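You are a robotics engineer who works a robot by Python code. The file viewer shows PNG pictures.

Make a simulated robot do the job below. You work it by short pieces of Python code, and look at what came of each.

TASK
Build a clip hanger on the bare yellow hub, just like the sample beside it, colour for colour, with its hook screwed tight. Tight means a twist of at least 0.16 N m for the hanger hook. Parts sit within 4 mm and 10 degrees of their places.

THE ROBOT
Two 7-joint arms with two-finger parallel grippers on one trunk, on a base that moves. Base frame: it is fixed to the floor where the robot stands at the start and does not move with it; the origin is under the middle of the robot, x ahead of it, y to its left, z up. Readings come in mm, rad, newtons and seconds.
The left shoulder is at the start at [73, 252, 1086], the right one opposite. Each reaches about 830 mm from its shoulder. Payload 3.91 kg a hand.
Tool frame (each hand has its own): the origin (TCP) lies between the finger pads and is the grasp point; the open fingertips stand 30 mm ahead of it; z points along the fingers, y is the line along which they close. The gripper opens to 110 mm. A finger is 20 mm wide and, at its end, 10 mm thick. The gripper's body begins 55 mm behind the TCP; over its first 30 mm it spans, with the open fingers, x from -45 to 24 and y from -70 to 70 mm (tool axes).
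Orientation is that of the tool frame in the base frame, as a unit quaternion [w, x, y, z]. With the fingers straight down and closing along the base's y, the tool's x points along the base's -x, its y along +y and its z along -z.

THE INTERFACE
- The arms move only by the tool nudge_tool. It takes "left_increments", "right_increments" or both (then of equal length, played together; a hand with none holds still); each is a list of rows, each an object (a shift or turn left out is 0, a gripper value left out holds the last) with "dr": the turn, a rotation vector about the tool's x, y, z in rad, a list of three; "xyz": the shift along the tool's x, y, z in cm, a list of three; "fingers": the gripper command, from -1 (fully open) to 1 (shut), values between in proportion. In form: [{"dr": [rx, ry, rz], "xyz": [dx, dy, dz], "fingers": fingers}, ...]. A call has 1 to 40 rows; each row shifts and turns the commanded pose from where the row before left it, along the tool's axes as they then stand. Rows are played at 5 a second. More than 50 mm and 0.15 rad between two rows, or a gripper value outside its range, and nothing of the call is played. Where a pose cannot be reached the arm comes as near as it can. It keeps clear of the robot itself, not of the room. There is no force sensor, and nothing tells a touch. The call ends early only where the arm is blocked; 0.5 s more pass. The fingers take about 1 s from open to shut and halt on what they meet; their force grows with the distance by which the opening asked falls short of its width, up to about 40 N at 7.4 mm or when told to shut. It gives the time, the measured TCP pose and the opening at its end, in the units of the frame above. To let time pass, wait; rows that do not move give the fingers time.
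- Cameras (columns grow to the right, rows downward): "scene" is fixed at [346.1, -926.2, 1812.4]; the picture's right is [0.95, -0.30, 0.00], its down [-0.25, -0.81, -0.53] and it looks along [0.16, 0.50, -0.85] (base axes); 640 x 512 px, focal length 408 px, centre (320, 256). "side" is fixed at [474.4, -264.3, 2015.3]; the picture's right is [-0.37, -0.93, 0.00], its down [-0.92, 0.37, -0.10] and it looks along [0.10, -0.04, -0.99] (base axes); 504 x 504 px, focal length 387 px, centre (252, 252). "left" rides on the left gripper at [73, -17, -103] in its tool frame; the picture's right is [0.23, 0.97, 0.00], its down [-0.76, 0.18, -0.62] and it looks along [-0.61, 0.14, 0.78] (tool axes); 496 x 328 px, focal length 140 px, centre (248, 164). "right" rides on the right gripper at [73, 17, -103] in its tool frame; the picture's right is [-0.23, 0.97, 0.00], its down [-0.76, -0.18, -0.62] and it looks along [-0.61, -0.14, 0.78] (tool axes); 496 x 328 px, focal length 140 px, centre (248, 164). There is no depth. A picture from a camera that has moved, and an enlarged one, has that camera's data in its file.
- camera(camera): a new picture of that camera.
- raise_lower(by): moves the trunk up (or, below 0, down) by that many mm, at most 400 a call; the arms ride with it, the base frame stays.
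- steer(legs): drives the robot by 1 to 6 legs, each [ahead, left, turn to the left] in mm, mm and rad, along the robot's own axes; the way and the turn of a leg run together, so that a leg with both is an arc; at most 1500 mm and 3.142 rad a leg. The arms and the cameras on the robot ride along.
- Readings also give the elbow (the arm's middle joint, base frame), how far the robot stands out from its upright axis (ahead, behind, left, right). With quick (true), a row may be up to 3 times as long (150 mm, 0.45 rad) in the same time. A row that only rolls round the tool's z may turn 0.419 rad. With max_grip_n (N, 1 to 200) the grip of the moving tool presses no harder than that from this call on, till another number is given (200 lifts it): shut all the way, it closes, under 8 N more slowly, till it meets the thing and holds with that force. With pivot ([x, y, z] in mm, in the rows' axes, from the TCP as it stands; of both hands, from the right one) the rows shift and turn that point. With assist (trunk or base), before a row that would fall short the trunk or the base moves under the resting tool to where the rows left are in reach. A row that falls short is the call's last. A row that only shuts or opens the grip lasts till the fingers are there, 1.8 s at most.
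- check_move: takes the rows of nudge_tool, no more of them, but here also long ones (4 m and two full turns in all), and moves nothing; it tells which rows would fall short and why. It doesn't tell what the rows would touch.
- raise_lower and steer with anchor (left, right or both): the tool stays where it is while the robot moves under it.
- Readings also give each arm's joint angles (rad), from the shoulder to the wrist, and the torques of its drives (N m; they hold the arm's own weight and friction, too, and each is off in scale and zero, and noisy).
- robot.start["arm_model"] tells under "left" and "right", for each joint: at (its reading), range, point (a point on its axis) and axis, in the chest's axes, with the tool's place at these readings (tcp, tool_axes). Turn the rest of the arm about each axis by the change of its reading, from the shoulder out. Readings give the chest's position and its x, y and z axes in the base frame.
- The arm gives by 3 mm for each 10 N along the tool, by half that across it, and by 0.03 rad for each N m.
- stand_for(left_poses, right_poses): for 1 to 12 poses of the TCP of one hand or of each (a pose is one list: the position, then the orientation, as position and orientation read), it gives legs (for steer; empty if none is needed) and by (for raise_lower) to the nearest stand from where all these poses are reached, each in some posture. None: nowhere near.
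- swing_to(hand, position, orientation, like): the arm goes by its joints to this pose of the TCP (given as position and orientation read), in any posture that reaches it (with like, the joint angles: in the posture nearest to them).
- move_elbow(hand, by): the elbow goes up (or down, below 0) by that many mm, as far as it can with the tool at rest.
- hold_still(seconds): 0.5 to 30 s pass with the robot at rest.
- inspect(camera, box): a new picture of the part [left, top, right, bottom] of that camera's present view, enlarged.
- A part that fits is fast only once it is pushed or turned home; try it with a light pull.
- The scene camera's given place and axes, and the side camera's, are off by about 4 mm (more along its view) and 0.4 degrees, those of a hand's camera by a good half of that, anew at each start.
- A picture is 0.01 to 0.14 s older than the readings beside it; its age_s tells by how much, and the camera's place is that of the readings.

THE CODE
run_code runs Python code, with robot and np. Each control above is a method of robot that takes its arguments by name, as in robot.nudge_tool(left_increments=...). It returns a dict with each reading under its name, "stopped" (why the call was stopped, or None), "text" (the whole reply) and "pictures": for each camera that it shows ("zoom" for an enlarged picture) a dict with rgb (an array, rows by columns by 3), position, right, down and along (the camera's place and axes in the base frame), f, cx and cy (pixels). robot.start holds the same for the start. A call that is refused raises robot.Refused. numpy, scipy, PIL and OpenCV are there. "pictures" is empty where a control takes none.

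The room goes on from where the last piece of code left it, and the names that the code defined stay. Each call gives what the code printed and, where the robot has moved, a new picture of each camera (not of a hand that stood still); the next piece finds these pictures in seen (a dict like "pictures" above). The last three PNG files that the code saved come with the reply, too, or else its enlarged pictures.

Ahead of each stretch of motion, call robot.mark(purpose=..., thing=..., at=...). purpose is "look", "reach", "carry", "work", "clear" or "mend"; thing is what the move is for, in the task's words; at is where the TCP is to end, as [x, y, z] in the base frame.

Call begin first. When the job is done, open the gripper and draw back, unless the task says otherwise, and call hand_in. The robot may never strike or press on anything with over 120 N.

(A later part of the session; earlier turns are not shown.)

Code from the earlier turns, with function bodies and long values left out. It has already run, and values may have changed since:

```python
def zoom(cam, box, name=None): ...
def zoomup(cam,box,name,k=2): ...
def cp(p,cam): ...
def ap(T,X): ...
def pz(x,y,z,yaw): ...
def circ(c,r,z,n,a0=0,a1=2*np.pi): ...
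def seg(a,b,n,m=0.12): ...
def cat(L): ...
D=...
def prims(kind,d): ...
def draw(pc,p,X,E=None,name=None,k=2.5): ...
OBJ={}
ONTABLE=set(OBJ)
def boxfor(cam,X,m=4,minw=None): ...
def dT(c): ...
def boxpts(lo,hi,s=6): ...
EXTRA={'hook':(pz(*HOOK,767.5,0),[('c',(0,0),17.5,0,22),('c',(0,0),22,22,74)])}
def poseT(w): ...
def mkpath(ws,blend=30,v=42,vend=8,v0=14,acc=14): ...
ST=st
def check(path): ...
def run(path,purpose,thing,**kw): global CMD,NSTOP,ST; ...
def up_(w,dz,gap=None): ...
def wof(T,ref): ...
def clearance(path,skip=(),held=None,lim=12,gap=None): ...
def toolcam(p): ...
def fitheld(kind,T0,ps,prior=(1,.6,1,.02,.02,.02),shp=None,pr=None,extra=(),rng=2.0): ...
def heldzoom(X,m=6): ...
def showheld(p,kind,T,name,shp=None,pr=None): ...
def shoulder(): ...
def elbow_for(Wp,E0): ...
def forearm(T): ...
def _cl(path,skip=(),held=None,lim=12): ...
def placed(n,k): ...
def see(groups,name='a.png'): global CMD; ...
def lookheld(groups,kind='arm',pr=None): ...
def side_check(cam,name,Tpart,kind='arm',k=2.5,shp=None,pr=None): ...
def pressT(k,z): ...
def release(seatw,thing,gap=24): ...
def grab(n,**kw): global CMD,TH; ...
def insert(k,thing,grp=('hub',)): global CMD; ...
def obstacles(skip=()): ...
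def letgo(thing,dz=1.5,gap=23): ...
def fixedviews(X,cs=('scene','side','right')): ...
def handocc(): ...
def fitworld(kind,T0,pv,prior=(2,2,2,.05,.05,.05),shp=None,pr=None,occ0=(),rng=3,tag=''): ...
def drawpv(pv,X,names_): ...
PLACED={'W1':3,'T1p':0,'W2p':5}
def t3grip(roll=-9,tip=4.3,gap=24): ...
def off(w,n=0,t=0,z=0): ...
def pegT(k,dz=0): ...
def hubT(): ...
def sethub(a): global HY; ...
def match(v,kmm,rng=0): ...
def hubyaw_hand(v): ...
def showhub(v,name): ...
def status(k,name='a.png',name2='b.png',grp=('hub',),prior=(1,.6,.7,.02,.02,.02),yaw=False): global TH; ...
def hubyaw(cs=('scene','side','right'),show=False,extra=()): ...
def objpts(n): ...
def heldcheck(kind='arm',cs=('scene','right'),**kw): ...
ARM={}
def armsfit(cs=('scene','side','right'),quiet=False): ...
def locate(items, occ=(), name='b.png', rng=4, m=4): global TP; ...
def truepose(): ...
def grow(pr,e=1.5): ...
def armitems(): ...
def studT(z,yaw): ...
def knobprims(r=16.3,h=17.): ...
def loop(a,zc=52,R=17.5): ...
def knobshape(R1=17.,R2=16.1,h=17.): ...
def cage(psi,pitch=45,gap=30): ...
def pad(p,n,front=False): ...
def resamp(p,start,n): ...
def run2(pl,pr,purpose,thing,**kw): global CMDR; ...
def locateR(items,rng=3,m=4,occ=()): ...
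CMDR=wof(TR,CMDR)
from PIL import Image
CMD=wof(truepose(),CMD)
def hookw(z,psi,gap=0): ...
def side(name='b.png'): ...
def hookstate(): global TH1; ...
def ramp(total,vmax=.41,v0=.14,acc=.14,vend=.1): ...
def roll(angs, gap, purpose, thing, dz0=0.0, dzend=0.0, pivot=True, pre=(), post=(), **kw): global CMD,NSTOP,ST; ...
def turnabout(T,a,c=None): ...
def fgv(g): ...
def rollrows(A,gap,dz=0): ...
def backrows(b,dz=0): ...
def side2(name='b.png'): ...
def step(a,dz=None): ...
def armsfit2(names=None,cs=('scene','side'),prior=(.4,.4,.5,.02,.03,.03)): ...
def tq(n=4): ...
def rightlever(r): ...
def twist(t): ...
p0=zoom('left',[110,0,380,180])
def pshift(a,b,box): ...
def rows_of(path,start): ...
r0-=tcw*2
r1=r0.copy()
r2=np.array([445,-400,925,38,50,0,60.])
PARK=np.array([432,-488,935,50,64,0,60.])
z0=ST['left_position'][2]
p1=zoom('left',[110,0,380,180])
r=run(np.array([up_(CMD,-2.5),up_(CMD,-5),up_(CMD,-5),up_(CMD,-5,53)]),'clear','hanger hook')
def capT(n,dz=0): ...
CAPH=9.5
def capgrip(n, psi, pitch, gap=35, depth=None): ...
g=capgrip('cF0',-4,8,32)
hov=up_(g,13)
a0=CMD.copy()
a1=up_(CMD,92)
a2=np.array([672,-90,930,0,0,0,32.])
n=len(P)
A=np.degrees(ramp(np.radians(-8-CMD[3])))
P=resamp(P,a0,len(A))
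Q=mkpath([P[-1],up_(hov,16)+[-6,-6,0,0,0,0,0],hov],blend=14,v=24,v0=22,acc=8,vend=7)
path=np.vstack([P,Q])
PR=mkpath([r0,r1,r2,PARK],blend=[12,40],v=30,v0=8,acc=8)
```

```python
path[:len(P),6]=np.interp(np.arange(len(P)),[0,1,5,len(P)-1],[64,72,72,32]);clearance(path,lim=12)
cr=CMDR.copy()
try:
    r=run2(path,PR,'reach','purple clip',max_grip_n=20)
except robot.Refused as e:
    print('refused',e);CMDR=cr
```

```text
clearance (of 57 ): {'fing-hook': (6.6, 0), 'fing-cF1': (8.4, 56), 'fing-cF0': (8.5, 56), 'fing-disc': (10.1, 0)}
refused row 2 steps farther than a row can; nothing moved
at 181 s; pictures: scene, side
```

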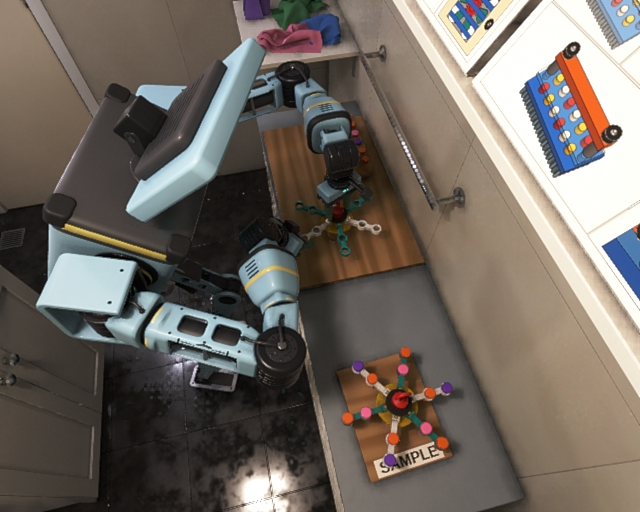

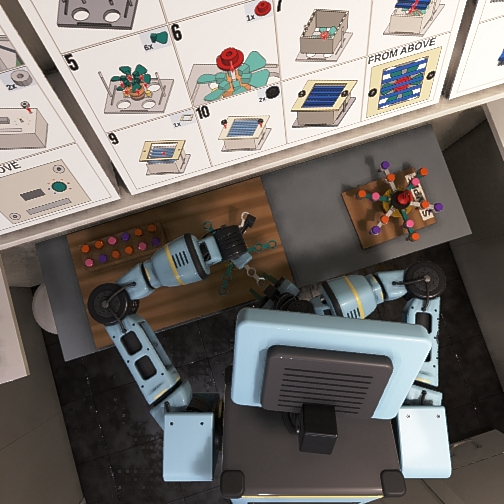

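```python
c=CMD.copy()
W=[c,c+[0,0,40,22,0,0,15],c+[0,0,92,56,0,0,15],np.array([630,-190,985,-135,0,0,60]),np.array([690,-82,925,-30,5,0,34]),up_(hov,14)+[-4,-4,0,-3,0,0,0],hov]
path=mkpath(W,blend=[20,25,40,40,12],v=42,v0=20,acc=14,vend=8);print(len(path));clearance(path,lim=20);check(path)
rr=rows_of(path,CMD);print(max(np.linalg.norm(q['dr']) for q in rr))
PR2=np.vstack([PR]+[PR[-1]]*(len(path)-len(PR)-8))
r=run2(path,PR2,'reach','purple clip',max_grip_n=20)
```

```text
35
clearance (of 105 ): {'fing-hook': (5.2, 0), 'fing-cF1': (8.4, 104), 'fing-cF0': (8.5, 104), 'fing-disc': (8.7, 0), 'fing-rack': (14.6, 104), 'fing-T1p': (15.3, 0), 'fing-W1': (15.7, 0), 'body-hook': (17.3, 0), 'fing-hub': (17.8, 0), 'fing-T3p': (18.7, 0), 'fing-W2p': (18.9, 0), 'fing-W3p': (18.9, 0), 'fing-T2p': (19.3, 0)}
check: every row is in reach
0.1335048
[84] t=188.5 stop=None err(world) [0.38 0.6  0.06] deg [0.17 0.53 0.22] gap 31.8 J [ 2.13  1.16 -1.68  1.76  1.46 -1.41  0.92] tq [14.29 -1.49  7.26  0.24  0.03  0.1  -0.01]
   right err [-0.1  1.   3. ] [-0.11  0.08  0.14] gap 59.4 J [ 2.52  1.06 -2.3   2.37 -1.81  0.06 -3.02] elbow [122.3, -815.8, 1140.9] chest [138.3, -252.7, 1097.5]
at 189 s; pictures: scene, right, left, side
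```

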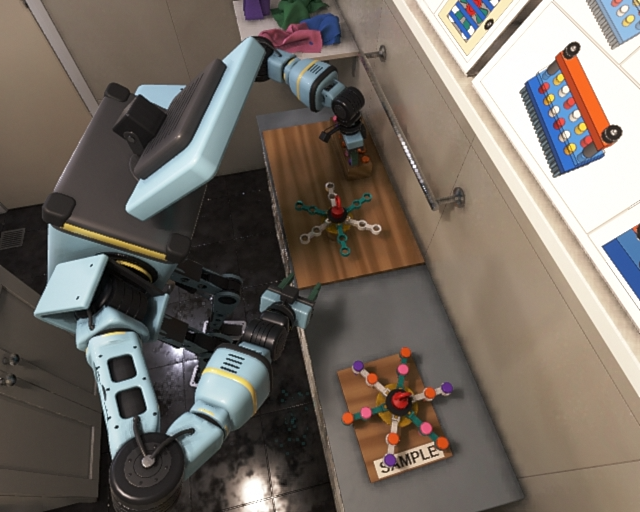

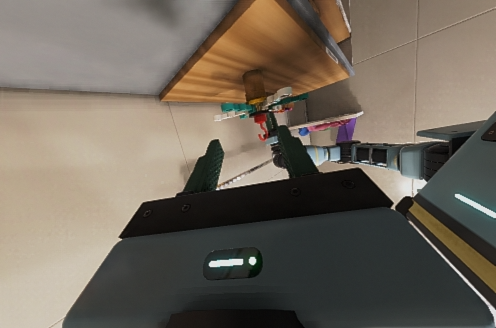

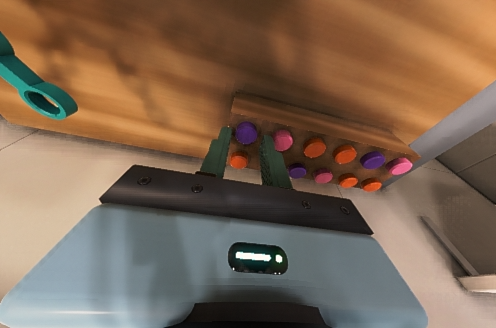

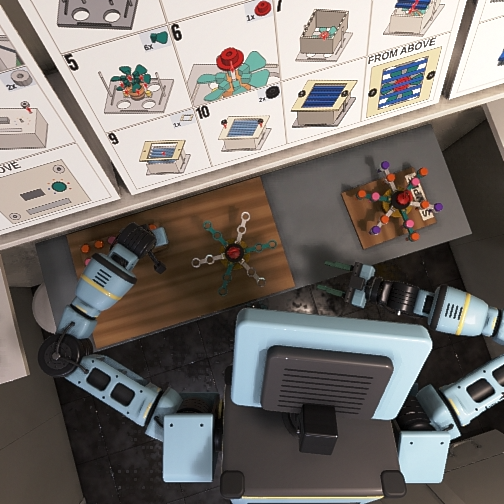

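```python
armsfit2();print();armsfit2()
w=see([['cF0','cB0','cF1'],['cF2','cB2','cF3','cB3'],['cF4','cB4','cF5','cB5']],'a.png')
for k in sorted(OBJ):
    if k[0]=='c': print(k,OBJ[k]['p'][:2],end='; ')
print(D['zc'],D['cr'])
p=zoom('left',[205,95,305,161]);Image.fromarray((255*(p['rgb']/255.)**.7).astype(np.uint8)).resize((1240,820),Image.BICUBIC).save('a.png')
p=zoom('scene',[340,340,460,470]);Image.fromarray(p['rgb']).resize((p['rgb'].shape[1]*2,p['rgb'].shape[0]*2),Image.BICUBIC).save('b.png')
p=zoom('right',[210,75,310,141]);Image.fromarray(p['rgb'][::-1,::-1]).resize((1240,820),Image.BICUBIC).save('c.png')
```

```text
W1 [-0.19 -0.34  0.34  0.41 -0.24 -0.27] [128, 117] med 0.41
T1p [-0.32 -0.71  0.67 -0.79  0.11  0.46] [106, 113] med 0.51
W2p [-0.18 -0.77  0.89  0.15 -0.03  0.3 ] [126, 112] med 0.53
T3p [-0.24  0.13  0.59  0.32 -0.22 -0.  ] [129, 115] med 0.59
T2p [-0.31 -0.22  0.38  0.61 -0.23 -0.26] [116, 117] med 0.48
W3p [-0.27 -0.03  0.7  -0.11 -0.29  0.01] [61, 110] med 0.38

W1 [-0.18 -0.36  0.27  0.42 -0.3  -0.26] [128, 117] med 0.38
T1p [-0.29 -0.61  0.55 -0.66  0.04  0.4 ] [105, 113] med 0.47
W2p [-0.16 -0.63  0.74  0.27 -0.15  0.21] [126, 112] med 0.52
T3p [-0.23  0.13  0.48  0.37 -0.3   0.01] [128, 115] med 0.6
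T2p [-0.31 -0.25  0.34  0.54 -0.26 -0.25] [116, 117] med 0.47
W3p [-0.26 -0.04  0.68 -0.15 -0.3   0.02] [61, 110] med 0.39
true-cmd [ 0.47 -0.13  0.43  0.24 -0.49 -0.16  0.  ] zb 768.43 med [np.float64(0.4), np.float64(0.52), np.float64(1.45)]
cB0 [771.32 -51.83]; cB1 [774.46 -10.01]; cB2 [777.59  31.92]; cB3 [780.65  73.6 ]; cB4 [783.78 115.48]; cB5 [786.92 157.25]; cF0 [727.45 -48.51]; cF1 [730.5   -6.73]; cF2 [733.74  35.11]; cF3 [736.85  76.91]; cF4 [739.99 118.83]; cF5 [743.14 160.51]; 838.4561558663651 11.952711933530656
at 189 s; pictures: a.png, b.png, c.png
```

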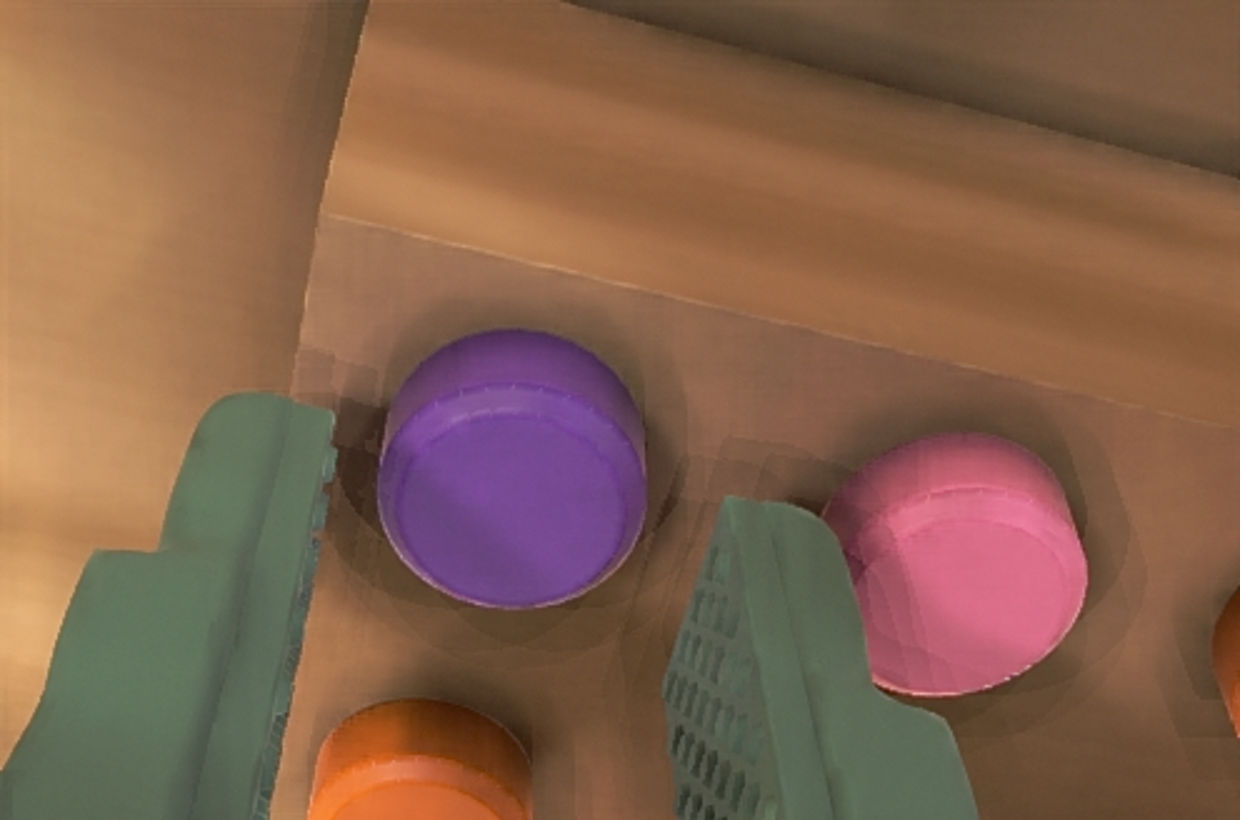

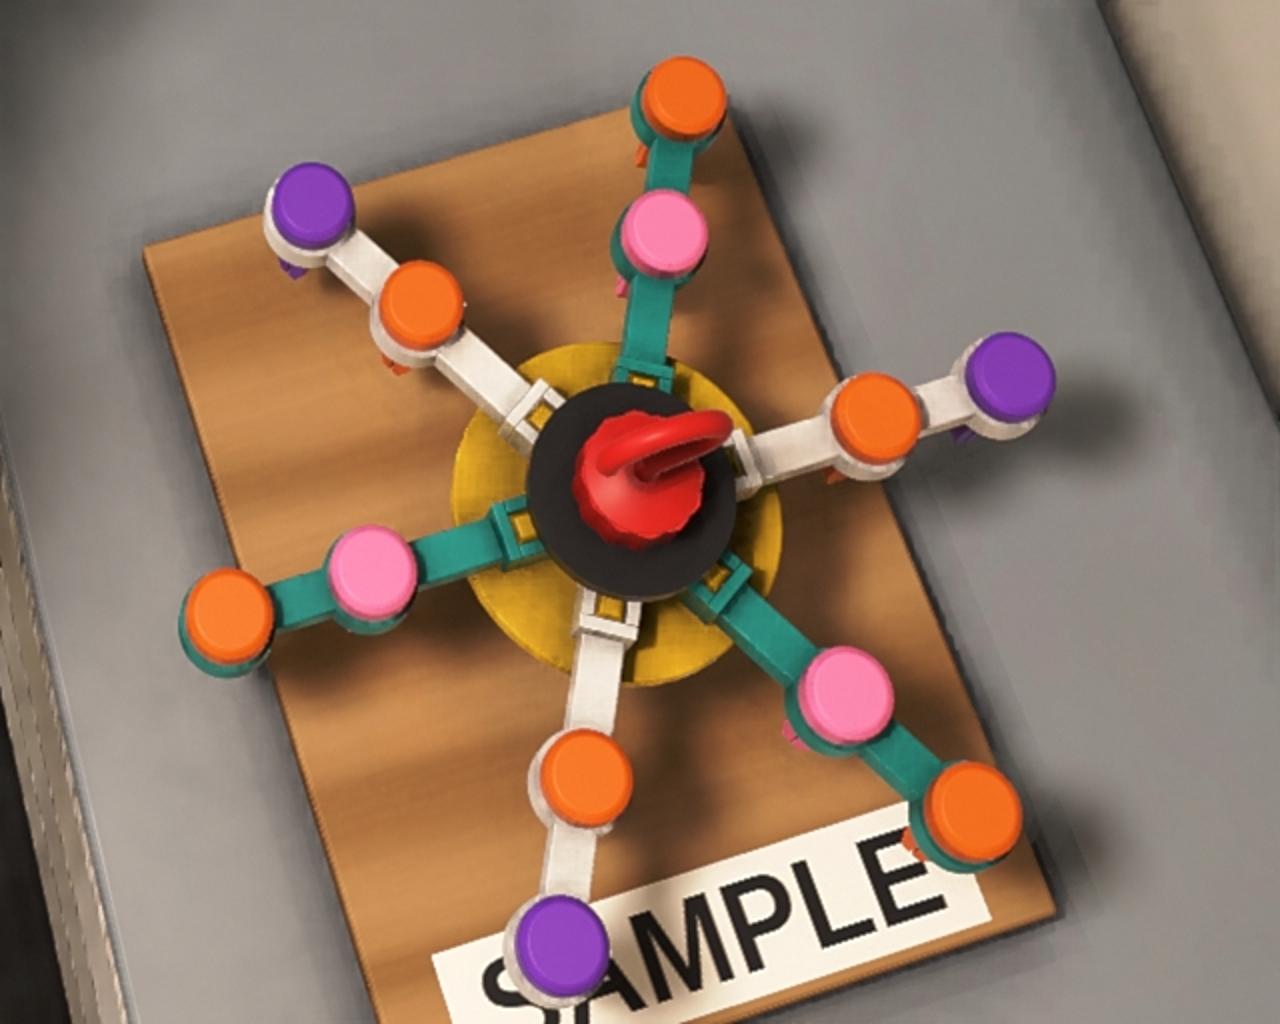

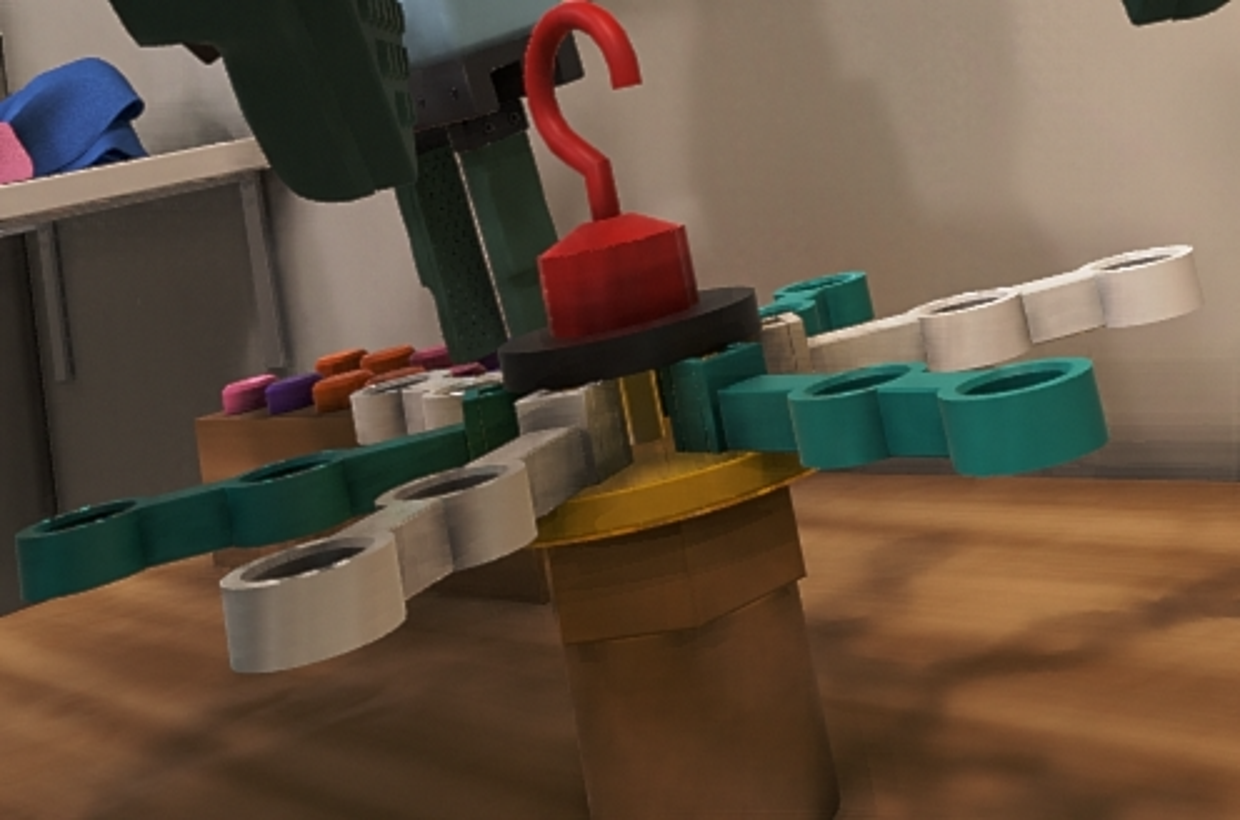

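```python
CMD=w.copy();CMD[6]=32
g=capgrip('cF0',-4,8,32)
path=np.array([CMD+(g-CMD)*s for s in (.45,.85,1)]+[up_(g,0,0)])
clearance(path[:3],skip=('cF0',),lim=6)
r=run(path,'reach','purple clip')
TH=np.linalg.inv(poseT(CMD))@pz(*capT('cF0')[:3,3],np.radians(CMD[3]))
CS=cat([circ((0,0),D['cr'],-1.3,40),circ((0,0),D['cr'],-9.4,30),circ((0,0),D['cr']-1.5,0,30)]);CP=[('c',(0,0),D['cr'],-9.4,-1.3)]
ph=heldzoom(ap(TH,CS[0]));TH1=fitheld('c',TH,[ph],shp=CS,pr=CP,prior=(1,.6,1,.02,.02,.001));showheld(ph,'c',TH1,'a.png',shp=CS,pr=CP)
```

```text
clearance (of 9 ): {'fing-rack': (1.6, 8), 'fing-cF1': (4.0, 8)}
[85] t=190.3 stop=None err(world) [-0.49  0.42 -0.1 ] deg [ 0.07 -0.03 -0.25] gap 23.0 J [ 2.11  1.17 -1.68  1.77  1.44 -1.38  0.92] tq [14.07 -0.33  7.82  0.72 -0.01  0.01  0.07]
held shift [-0.19 -0.42  1.39] deg [0.99 0.82 0.  ] sd [0.32 0.09 0.44 0.63 0.53 0.06] n 74 med 0.91
at 190 s; pictures: scene, left, side, a.png
```

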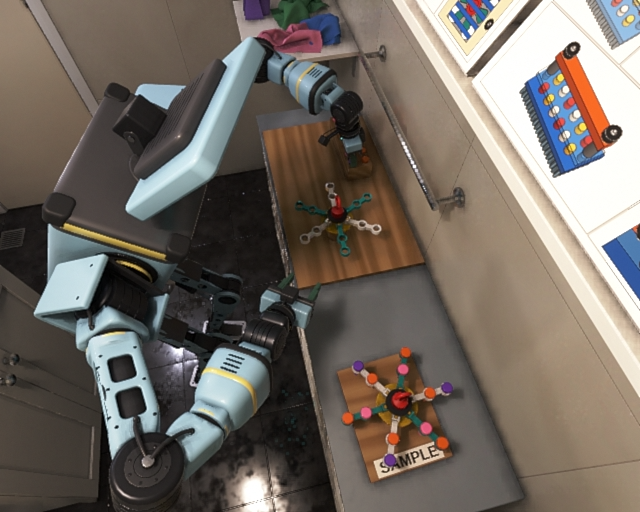

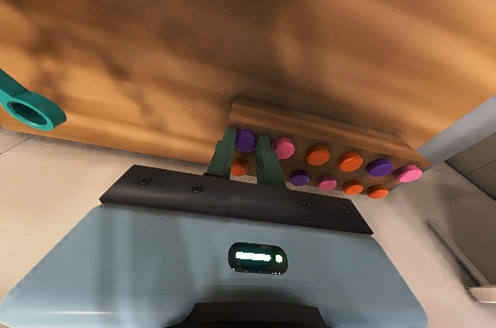

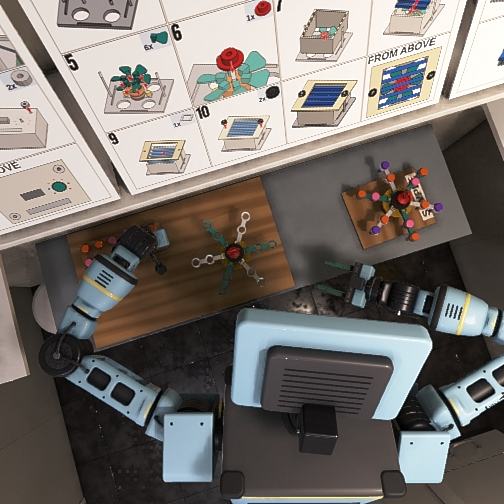

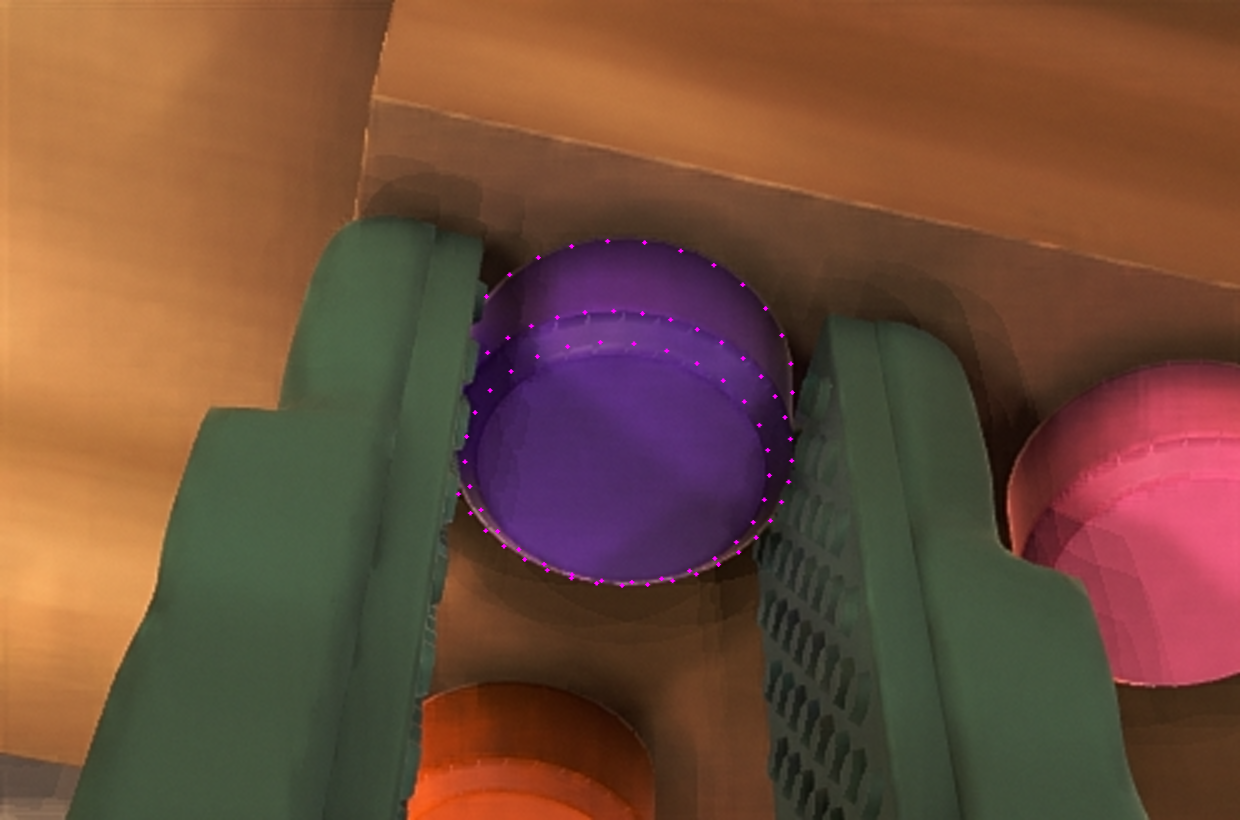

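```python
ONTABLE.discard('cF0')
path=mkpath([CMD,up_(CMD,66)],v=26,v0=8,acc=10,vend=10);print(path[:,2]);clearance(path,gap=24,lim=20)
r=run(path,'carry','purple clip')
X=ap(TH,np.array([[a,b,z] for a in(-14,14) for b in(-14,14) for z in(0,-60)]))
ph=heldzoom(X,2);Image.fromarray((255*(ph['rgb']/255.)**.7).astype(np.uint8)).resize((1240,820),Image.BICUBIC).save('a.png')
Xw=ap(poseT(CMD),X)
zoomup('scene',boxfor('scene',Xw,6),'b.png',2)
p=zoom('right',boxfor('right',Xw,4));Image.fromarray(p['rgb'][::-1,::-1]).resize((1240,820),Image.BICUBIC).save('c.png')
```

```text
[868.04 882.53 903.45 919.55 927.6 ]
clearance (of 15 ): {'fing-rack': (3.7, 0), 'fing-cF1': (8.0, 0)}
[86] t=191.7 stop=None err(world) [-0.99  0.22 -0.1 ] deg [ 0.06 -0.15 -0.25] gap 23.0 J [ 2.23  1.17 -1.64  1.77  1.51 -1.52  0.91] tq [13.94 -2.77  7.72 -0.15  0.05 -0.13  0.13]
at 192 s; pictures: scene, left, side, a.png, b.png, c.png
```

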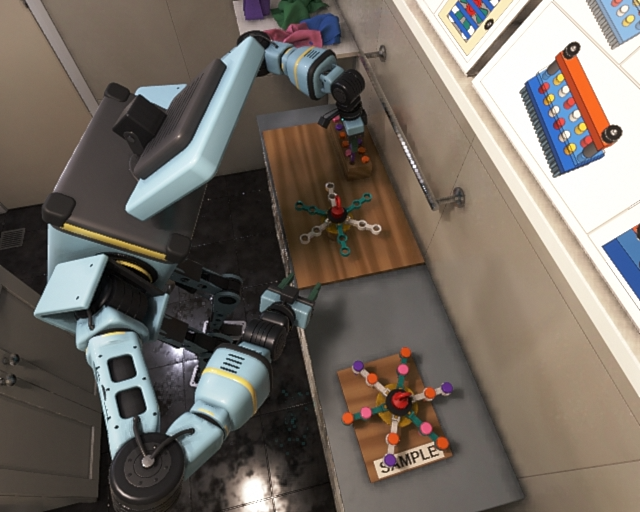

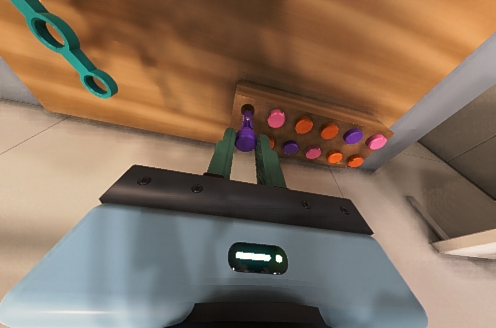

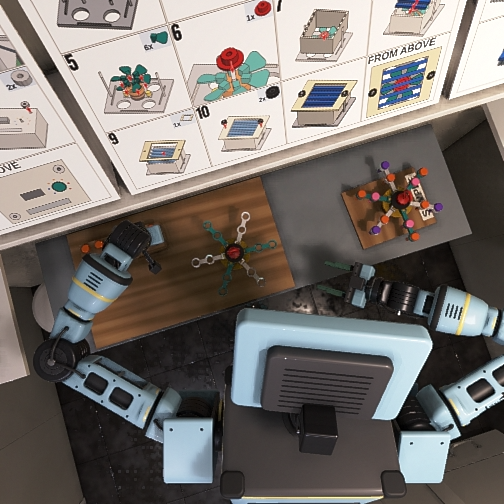

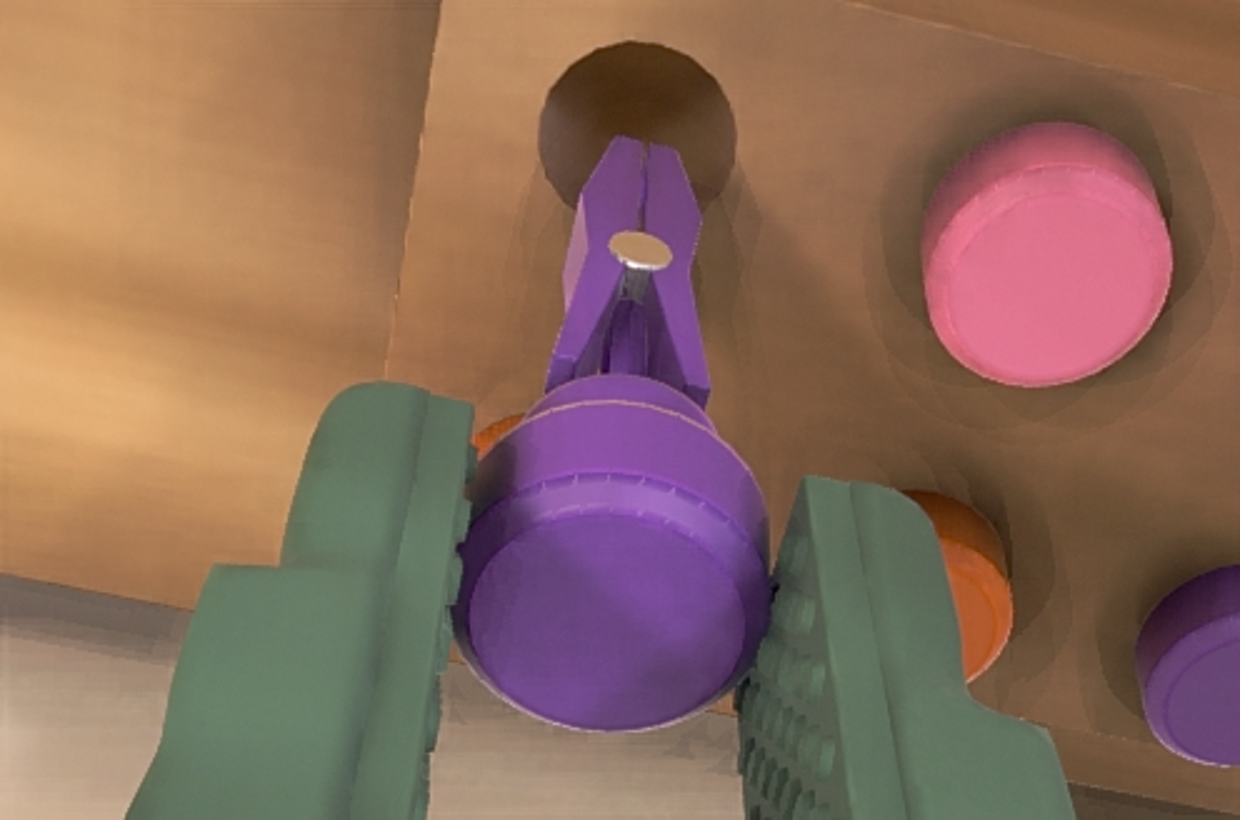

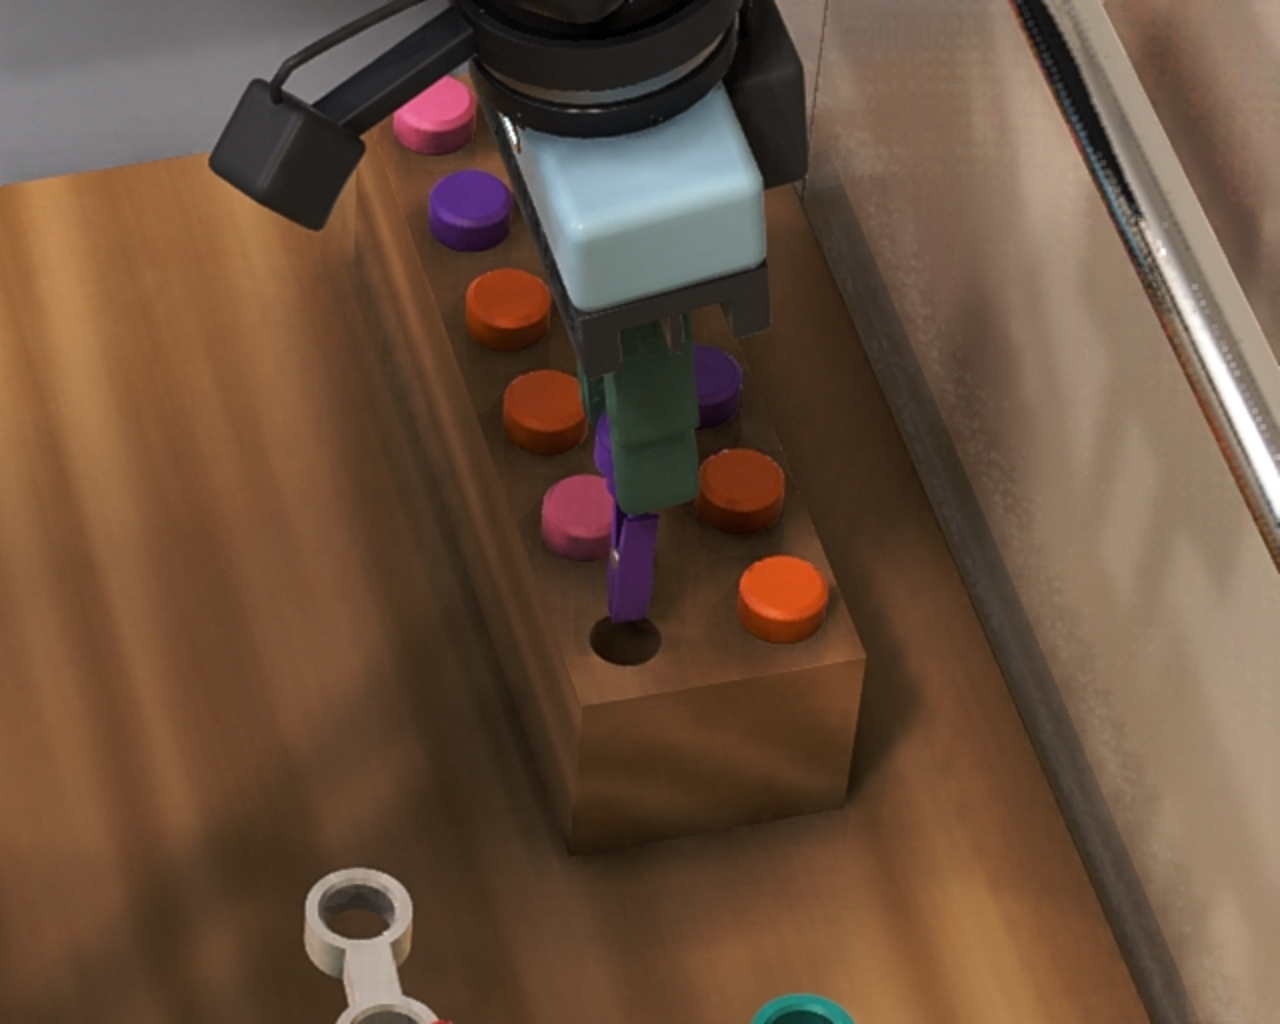

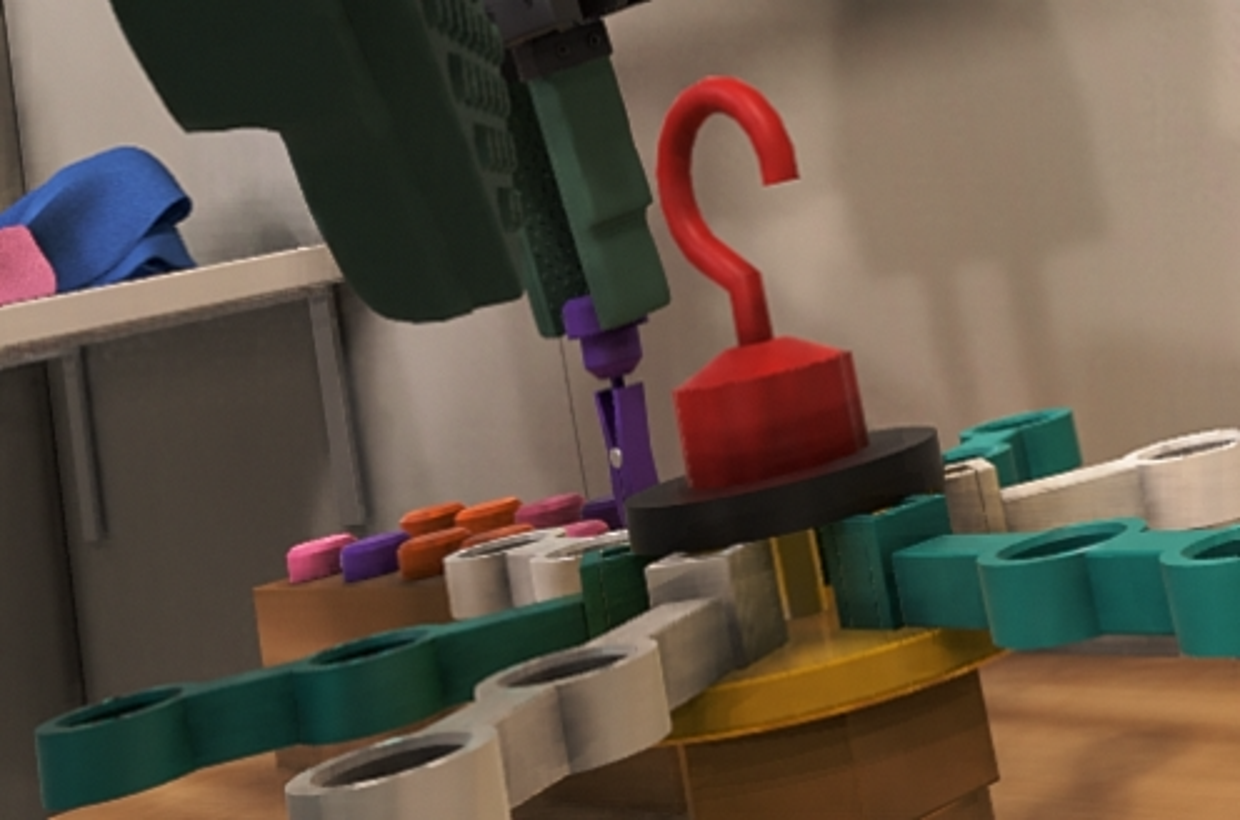

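```python
pc=toolcam(ph);k=1240/ph['rgb'].shape[1];print(ph['rgb'].shape,k)
def inclip(uv,x0,T=None):
    T=TH if T is None else T
    u,v=(np.array(uv)+.5)/k-.5
    d=pc['along']+(u-pc['cx'])/pc['f']*pc['right']+(v-pc['cy'])/pc['f']*pc['down']
    Ti=np.linalg.inv(T);o=ap(Ti,pc['position'][None])[0];d=Ti[:3,:3]@d;return o+d*(x0-o[0])/d[0]
CS=cat([circ((0,0),D['cr'],-1.3,40),circ((0,0),D['cr'],-9.4,30)])
TH1=fitheld('c',TH,[ph],shp=CS,pr=CP,prior=(.6,.6,.5,.005,.005,.001))
for nm,uv in dict(tipL=(613,137),tipR=(678,150),shL=(583,195),shR=(701,220),wL=(586,258),wR=(693,268),hL=(553,357),hR=(710,388),piv=(640,250),gap0=(647,146),gap1=(642,232)).items(): print(nm,inclip(uv,-5.3,TH1))
print('plug edge',inclip((625,373),-9,TH1))
Tw=poseT(CMD)@TH1
p=zoom('scene',boxfor('scene',Xw,3));Z=np.array([[x,-3,z] for x in(-5,5) for z in(-25,-35,-45,-55,-60,-65)]);draw(cp(p,'scene'),p,ap(Tw,Z),name='b.png')
```

```text
(328, 496, 3) 2.5
held shift [0.2  0.02 0.07] deg [-0.01  0.03  0.  ] sd [0.25 0.1  0.34 0.27 0.26 0.06] n 44 med 0.62
tipL [ -5.3   -3.56 -62.88]
tipR [ -5.3    2.58 -63.33]
shL [ -5.3   -5.73 -50.78]
shR [ -5.3    4.91 -51.18]
wL [ -5.3   -4.92 -40.17]
wR [ -5.3    4.3  -42.53]
hL [ -5.3   -6.71 -23.96]
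hR [ -5.3    5.95 -24.44]
piv [ -5.3   -0.38 -43.53]
gap0 [ -5.3   -0.35 -62.69]
gap1 [ -5.3   -0.3  -46.67]
plug edge [ -9.    -1.53 -17.85]
at 192 s; pictures: b.png
```

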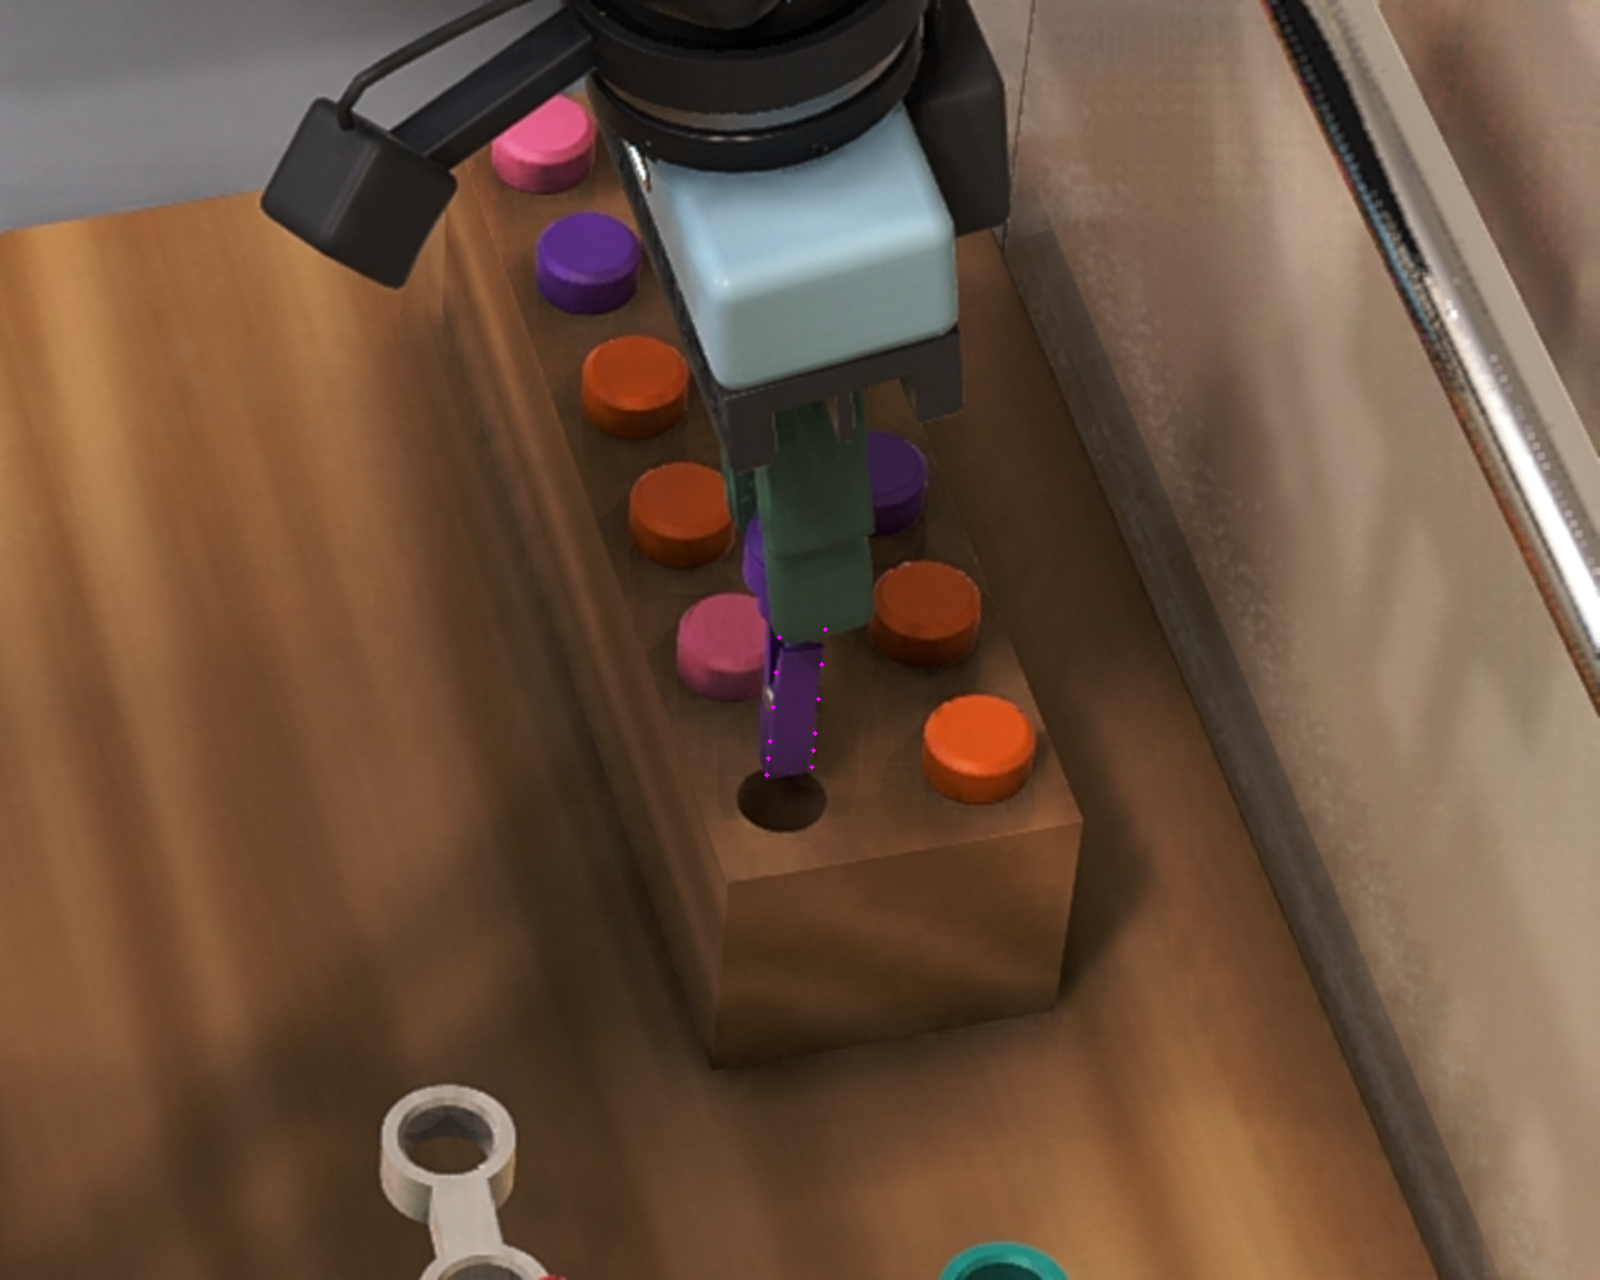

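```python
def clipshape(x0=-5.,L=(63.6,51.5,42,24.7),Wd=(3.1,5.3,4.6,6.3),both=False):
    S_=[circ((0,0),D['cr'],-1.3,40),circ((0,0),D['cr'],-9.4,30)]
    for x in ((x0,-x0) if both else (x0,)):
        for s in(1,-1):
            V=[(x,s*w_,-l) for w_,l in zip(Wd,L)]
            S_+=[seg(V[0],V[1],5,.12),seg(V[1],V[2],3,.15),seg(V[2],V[3],7,.1)]
        S_+=[seg((x,-Wd[0],-L[0]),(x,Wd[0],-L[0]),6,.1)]
    t=np.linspace(0,2*np.pi,14,endpoint=False)
    S_+=[(np.stack([0*t+x0-.4,2.75*np.cos(t),-43.3+2.75*np.sin(t)],1),np.stack([0*t,-np.sin(t),np.cos(t)],1))]
    return cat(S_)
CLS=clipshape();CLP=[('c',(0,0),D['cr'],-9.4,-1.3),('c',(0,0),8.8,-18,-9.4),('b',(-4.8,-2.8,-63),(4.8,2.8,-25))]
CLH=np.vstack([boxpts((-5,-6,-65),(5,6,-22),3),circ((0,0),9,-20,16)[0],circ((0,0),12,-9.4,20)[0]])
TH1=fitheld('c',TH,[ph],shp=CLS,pr=CLP,prior=(.6,.6,.5,.02,.02,.05));showheld(ph,'c',TH1,'a.png',shp=CLS,pr=CLP)
def ringT(n,i,dz=0,flip=None):
    # seated clip frame (cap top), x along the spring pin
    A=ARM[n];c=ap(A,np.array([[D['xa'] if i==0 else D['xb'],0,D['hr']]]))[0];h=np.degrees(np.arctan2(A[1,0],A[0,0]))
    psi=(h+90+100)%180-100
    return pz(c[0],c[1],c[2]+9.4+dz,np.radians(psi)),psi
def clipw(n,i,dz,TH_=None,gap=0):
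    T,psi=ringT(n,i,dz);w=wof(T@np.linalg.inv(TH if TH_ is None else TH_),np.array([0,0,0,psi,8,0,gap]));w[6]=gap;return w
def THfor(pitch):
    g=capgrip('cF0',-4,pitch);return np.linalg.inv(poseT(g))@pz(*capT('cF0')[:3,3],np.radians(-4))
for n in PLACED:
    for i in (0,1):
        for pitch in (8,17):
            P=np.array([clipw(n,i,dz,THfor(pitch),32) for dz in (0,30,62,80)]);print(n,i,pitch,'psi',round(P[0,3]),end=' ');_cl(P,skip=(n,),lim=15)
```

```text
held shift [ 0.18 -0.01  0.1 ] deg [-0.29  0.17  0.32] sd [0.22 0.09 0.3  0.19 0.13 1.55] n 95 med 0.48
W1 0 8 psi -68 clearance (of 4 ): {'body-hook': (8.2, 0), 'fing-hub': (14.0, 0)}
W1 0 17 psi -68 clearance (of 4 ): {'body-hook': (10.5, 0), 'fing-hub': (14.0, 0)}
W1 1 8 psi -68 clearance (of 4 ): {}
W1 1 17 psi -68 clearance (of 4 ): {}
T1p 0 8 psi -68 clearance (of 4 ): {'body-hook': (8.2, 0), 'fing-hub': (13.9, 0)}
T1p 0 17 psi -68 clearance (of 4 ): {'body-hook': (10.3, 0), 'fing-hub': (13.9, 0)}
T1p 1 8 psi -68 clearance (of 4 ): {'body-rail': (0.3, 3)}
T1p 1 17 psi -68 clearance (of 4 ): {'body-rail': (9.2, 3)}
W2p 0 8 psi 52 clearance (of 4 ): {'body-hook': (8.4, 0), 'fing-hub': (14.4, 0)}
W2p 0 17 psi 52 clearance (of 4 ): {'body-hook': (10.9, 0), 'fing-hub': (14.4, 0)}
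W2p 1 8 psi 52 clearance (of 4 ): {'body-rail': (10.9, 3)}
W2p 1 17 psi 52 clearance (of 4 ): {}
T3p 0 8 psi -8 clearance (of 4 ): {'body-hook': (8.3, 0), 'fing-hub': (14.2, 0)}
T3p 0 17 psi -8 clearance (of 4 ): {'body-hook': (10.6, 0), 'fing-hub': (14.2, 0)}
T3p 1 8 psi -8 clearance (of 4 ): {}
T3p 1 17 psi -8 clearance (of 4 ): {}
T2p 0 8 psi 52 clearance (of 4 ): {'body-hook': (8.1, 0), 'fing-hub': (14.0, 0)}
T2p 0 17 psi 52 clearance (of 4 ): {'body-hook': (10.4, 0), 'fing-hub': (14.0, 0)}
T2p 1 8 psi 52 clearance (of 4 ): {}
T2p 1 17 psi 52 clearance (of 4 ): {}
W3p 0 8 psi -8 clearance (of 4 ): {'body-hook': (8.4, 0), 'fing-hub': (14.4, 0)}
W3p 0 17 psi -8 clearance (of 4 ): {'body-hook': (10.7, 0), 'fing-hub': (14.3, 0)}
W3p 1 8 psi -8 clearance (of 4 ): {}
W3p 1 17 psi -8 clearance (of 4 ): {}
at 192 s; pictures: a.png
```

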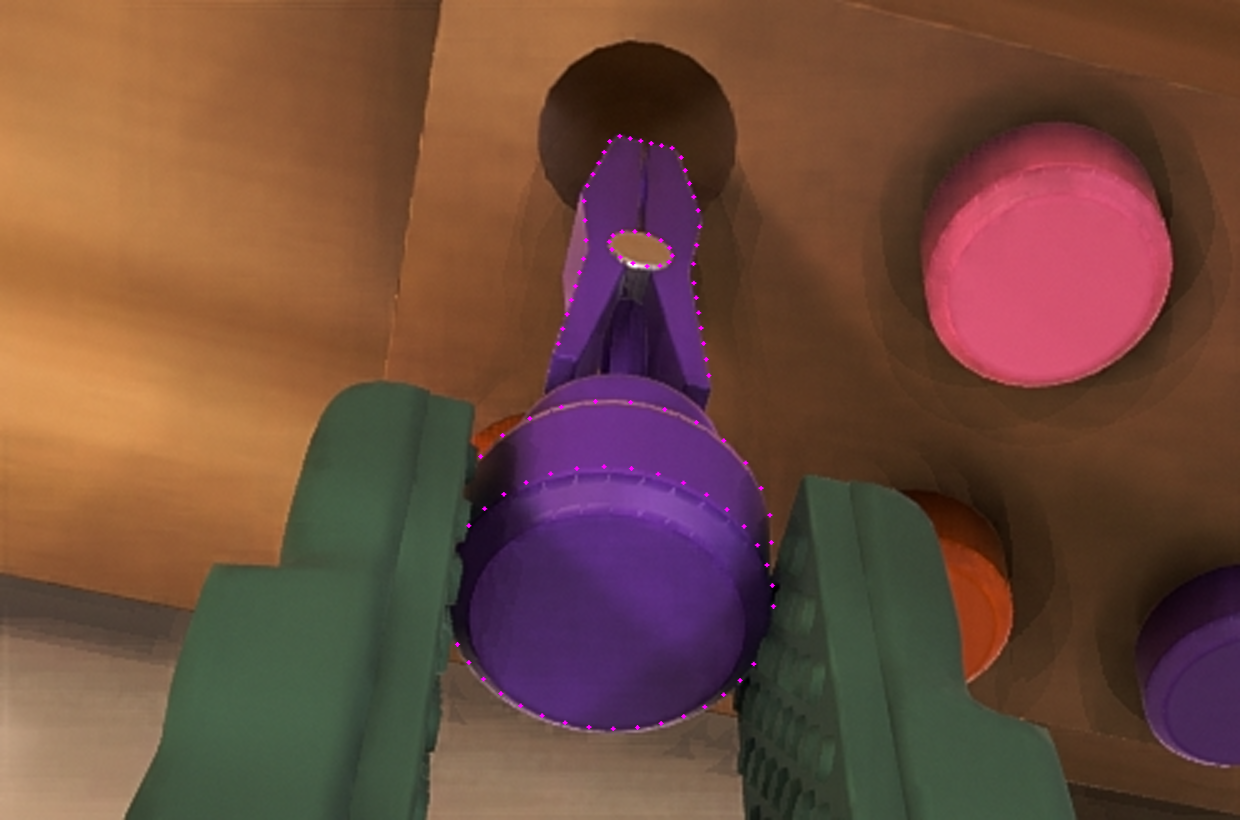

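```python
print(inclip((606,474),-11.95,TH1),inclip((608,513),-10.1,TH1),inclip((605,724),10.1,TH1),inclip((605,731),11.95,TH1),inclip((612,401),-11.95,TH1))
TH=TH1
H=clipw('W3p',1,61)
mid=(CMD+H)/2;mid[2]=max(CMD[2],H[2])+10
path=mkpath([CMD,up_(CMD,28)+[-18,-10,0,0,0,0,0],up_(H,14)+[8,8,0,0,0,0,0],H],blend=[20,12],v=36,v0=12,acc=12,vend=7)
print(H,len(path));clearance(path,held=ap(TH,CLH),gap=24,lim=20);check(path)
```

```text
[-11.95  -2.74  -0.09] [-10.1   -2.14   1.67] [10.1   1.81 -0.01] [11.95  2.14 -1.31] [-11.95  -2.66  -9.05]
[ 615.28 -142.56  951.95   -8.34    8.17   -0.29    0.  ] 7
clearance (of 21 ): {'held-W3p': (5.4, 20), 'held-rack': (13.7, 0)}
check: every row is in reach
at 192 s; pictures: scene, side
```

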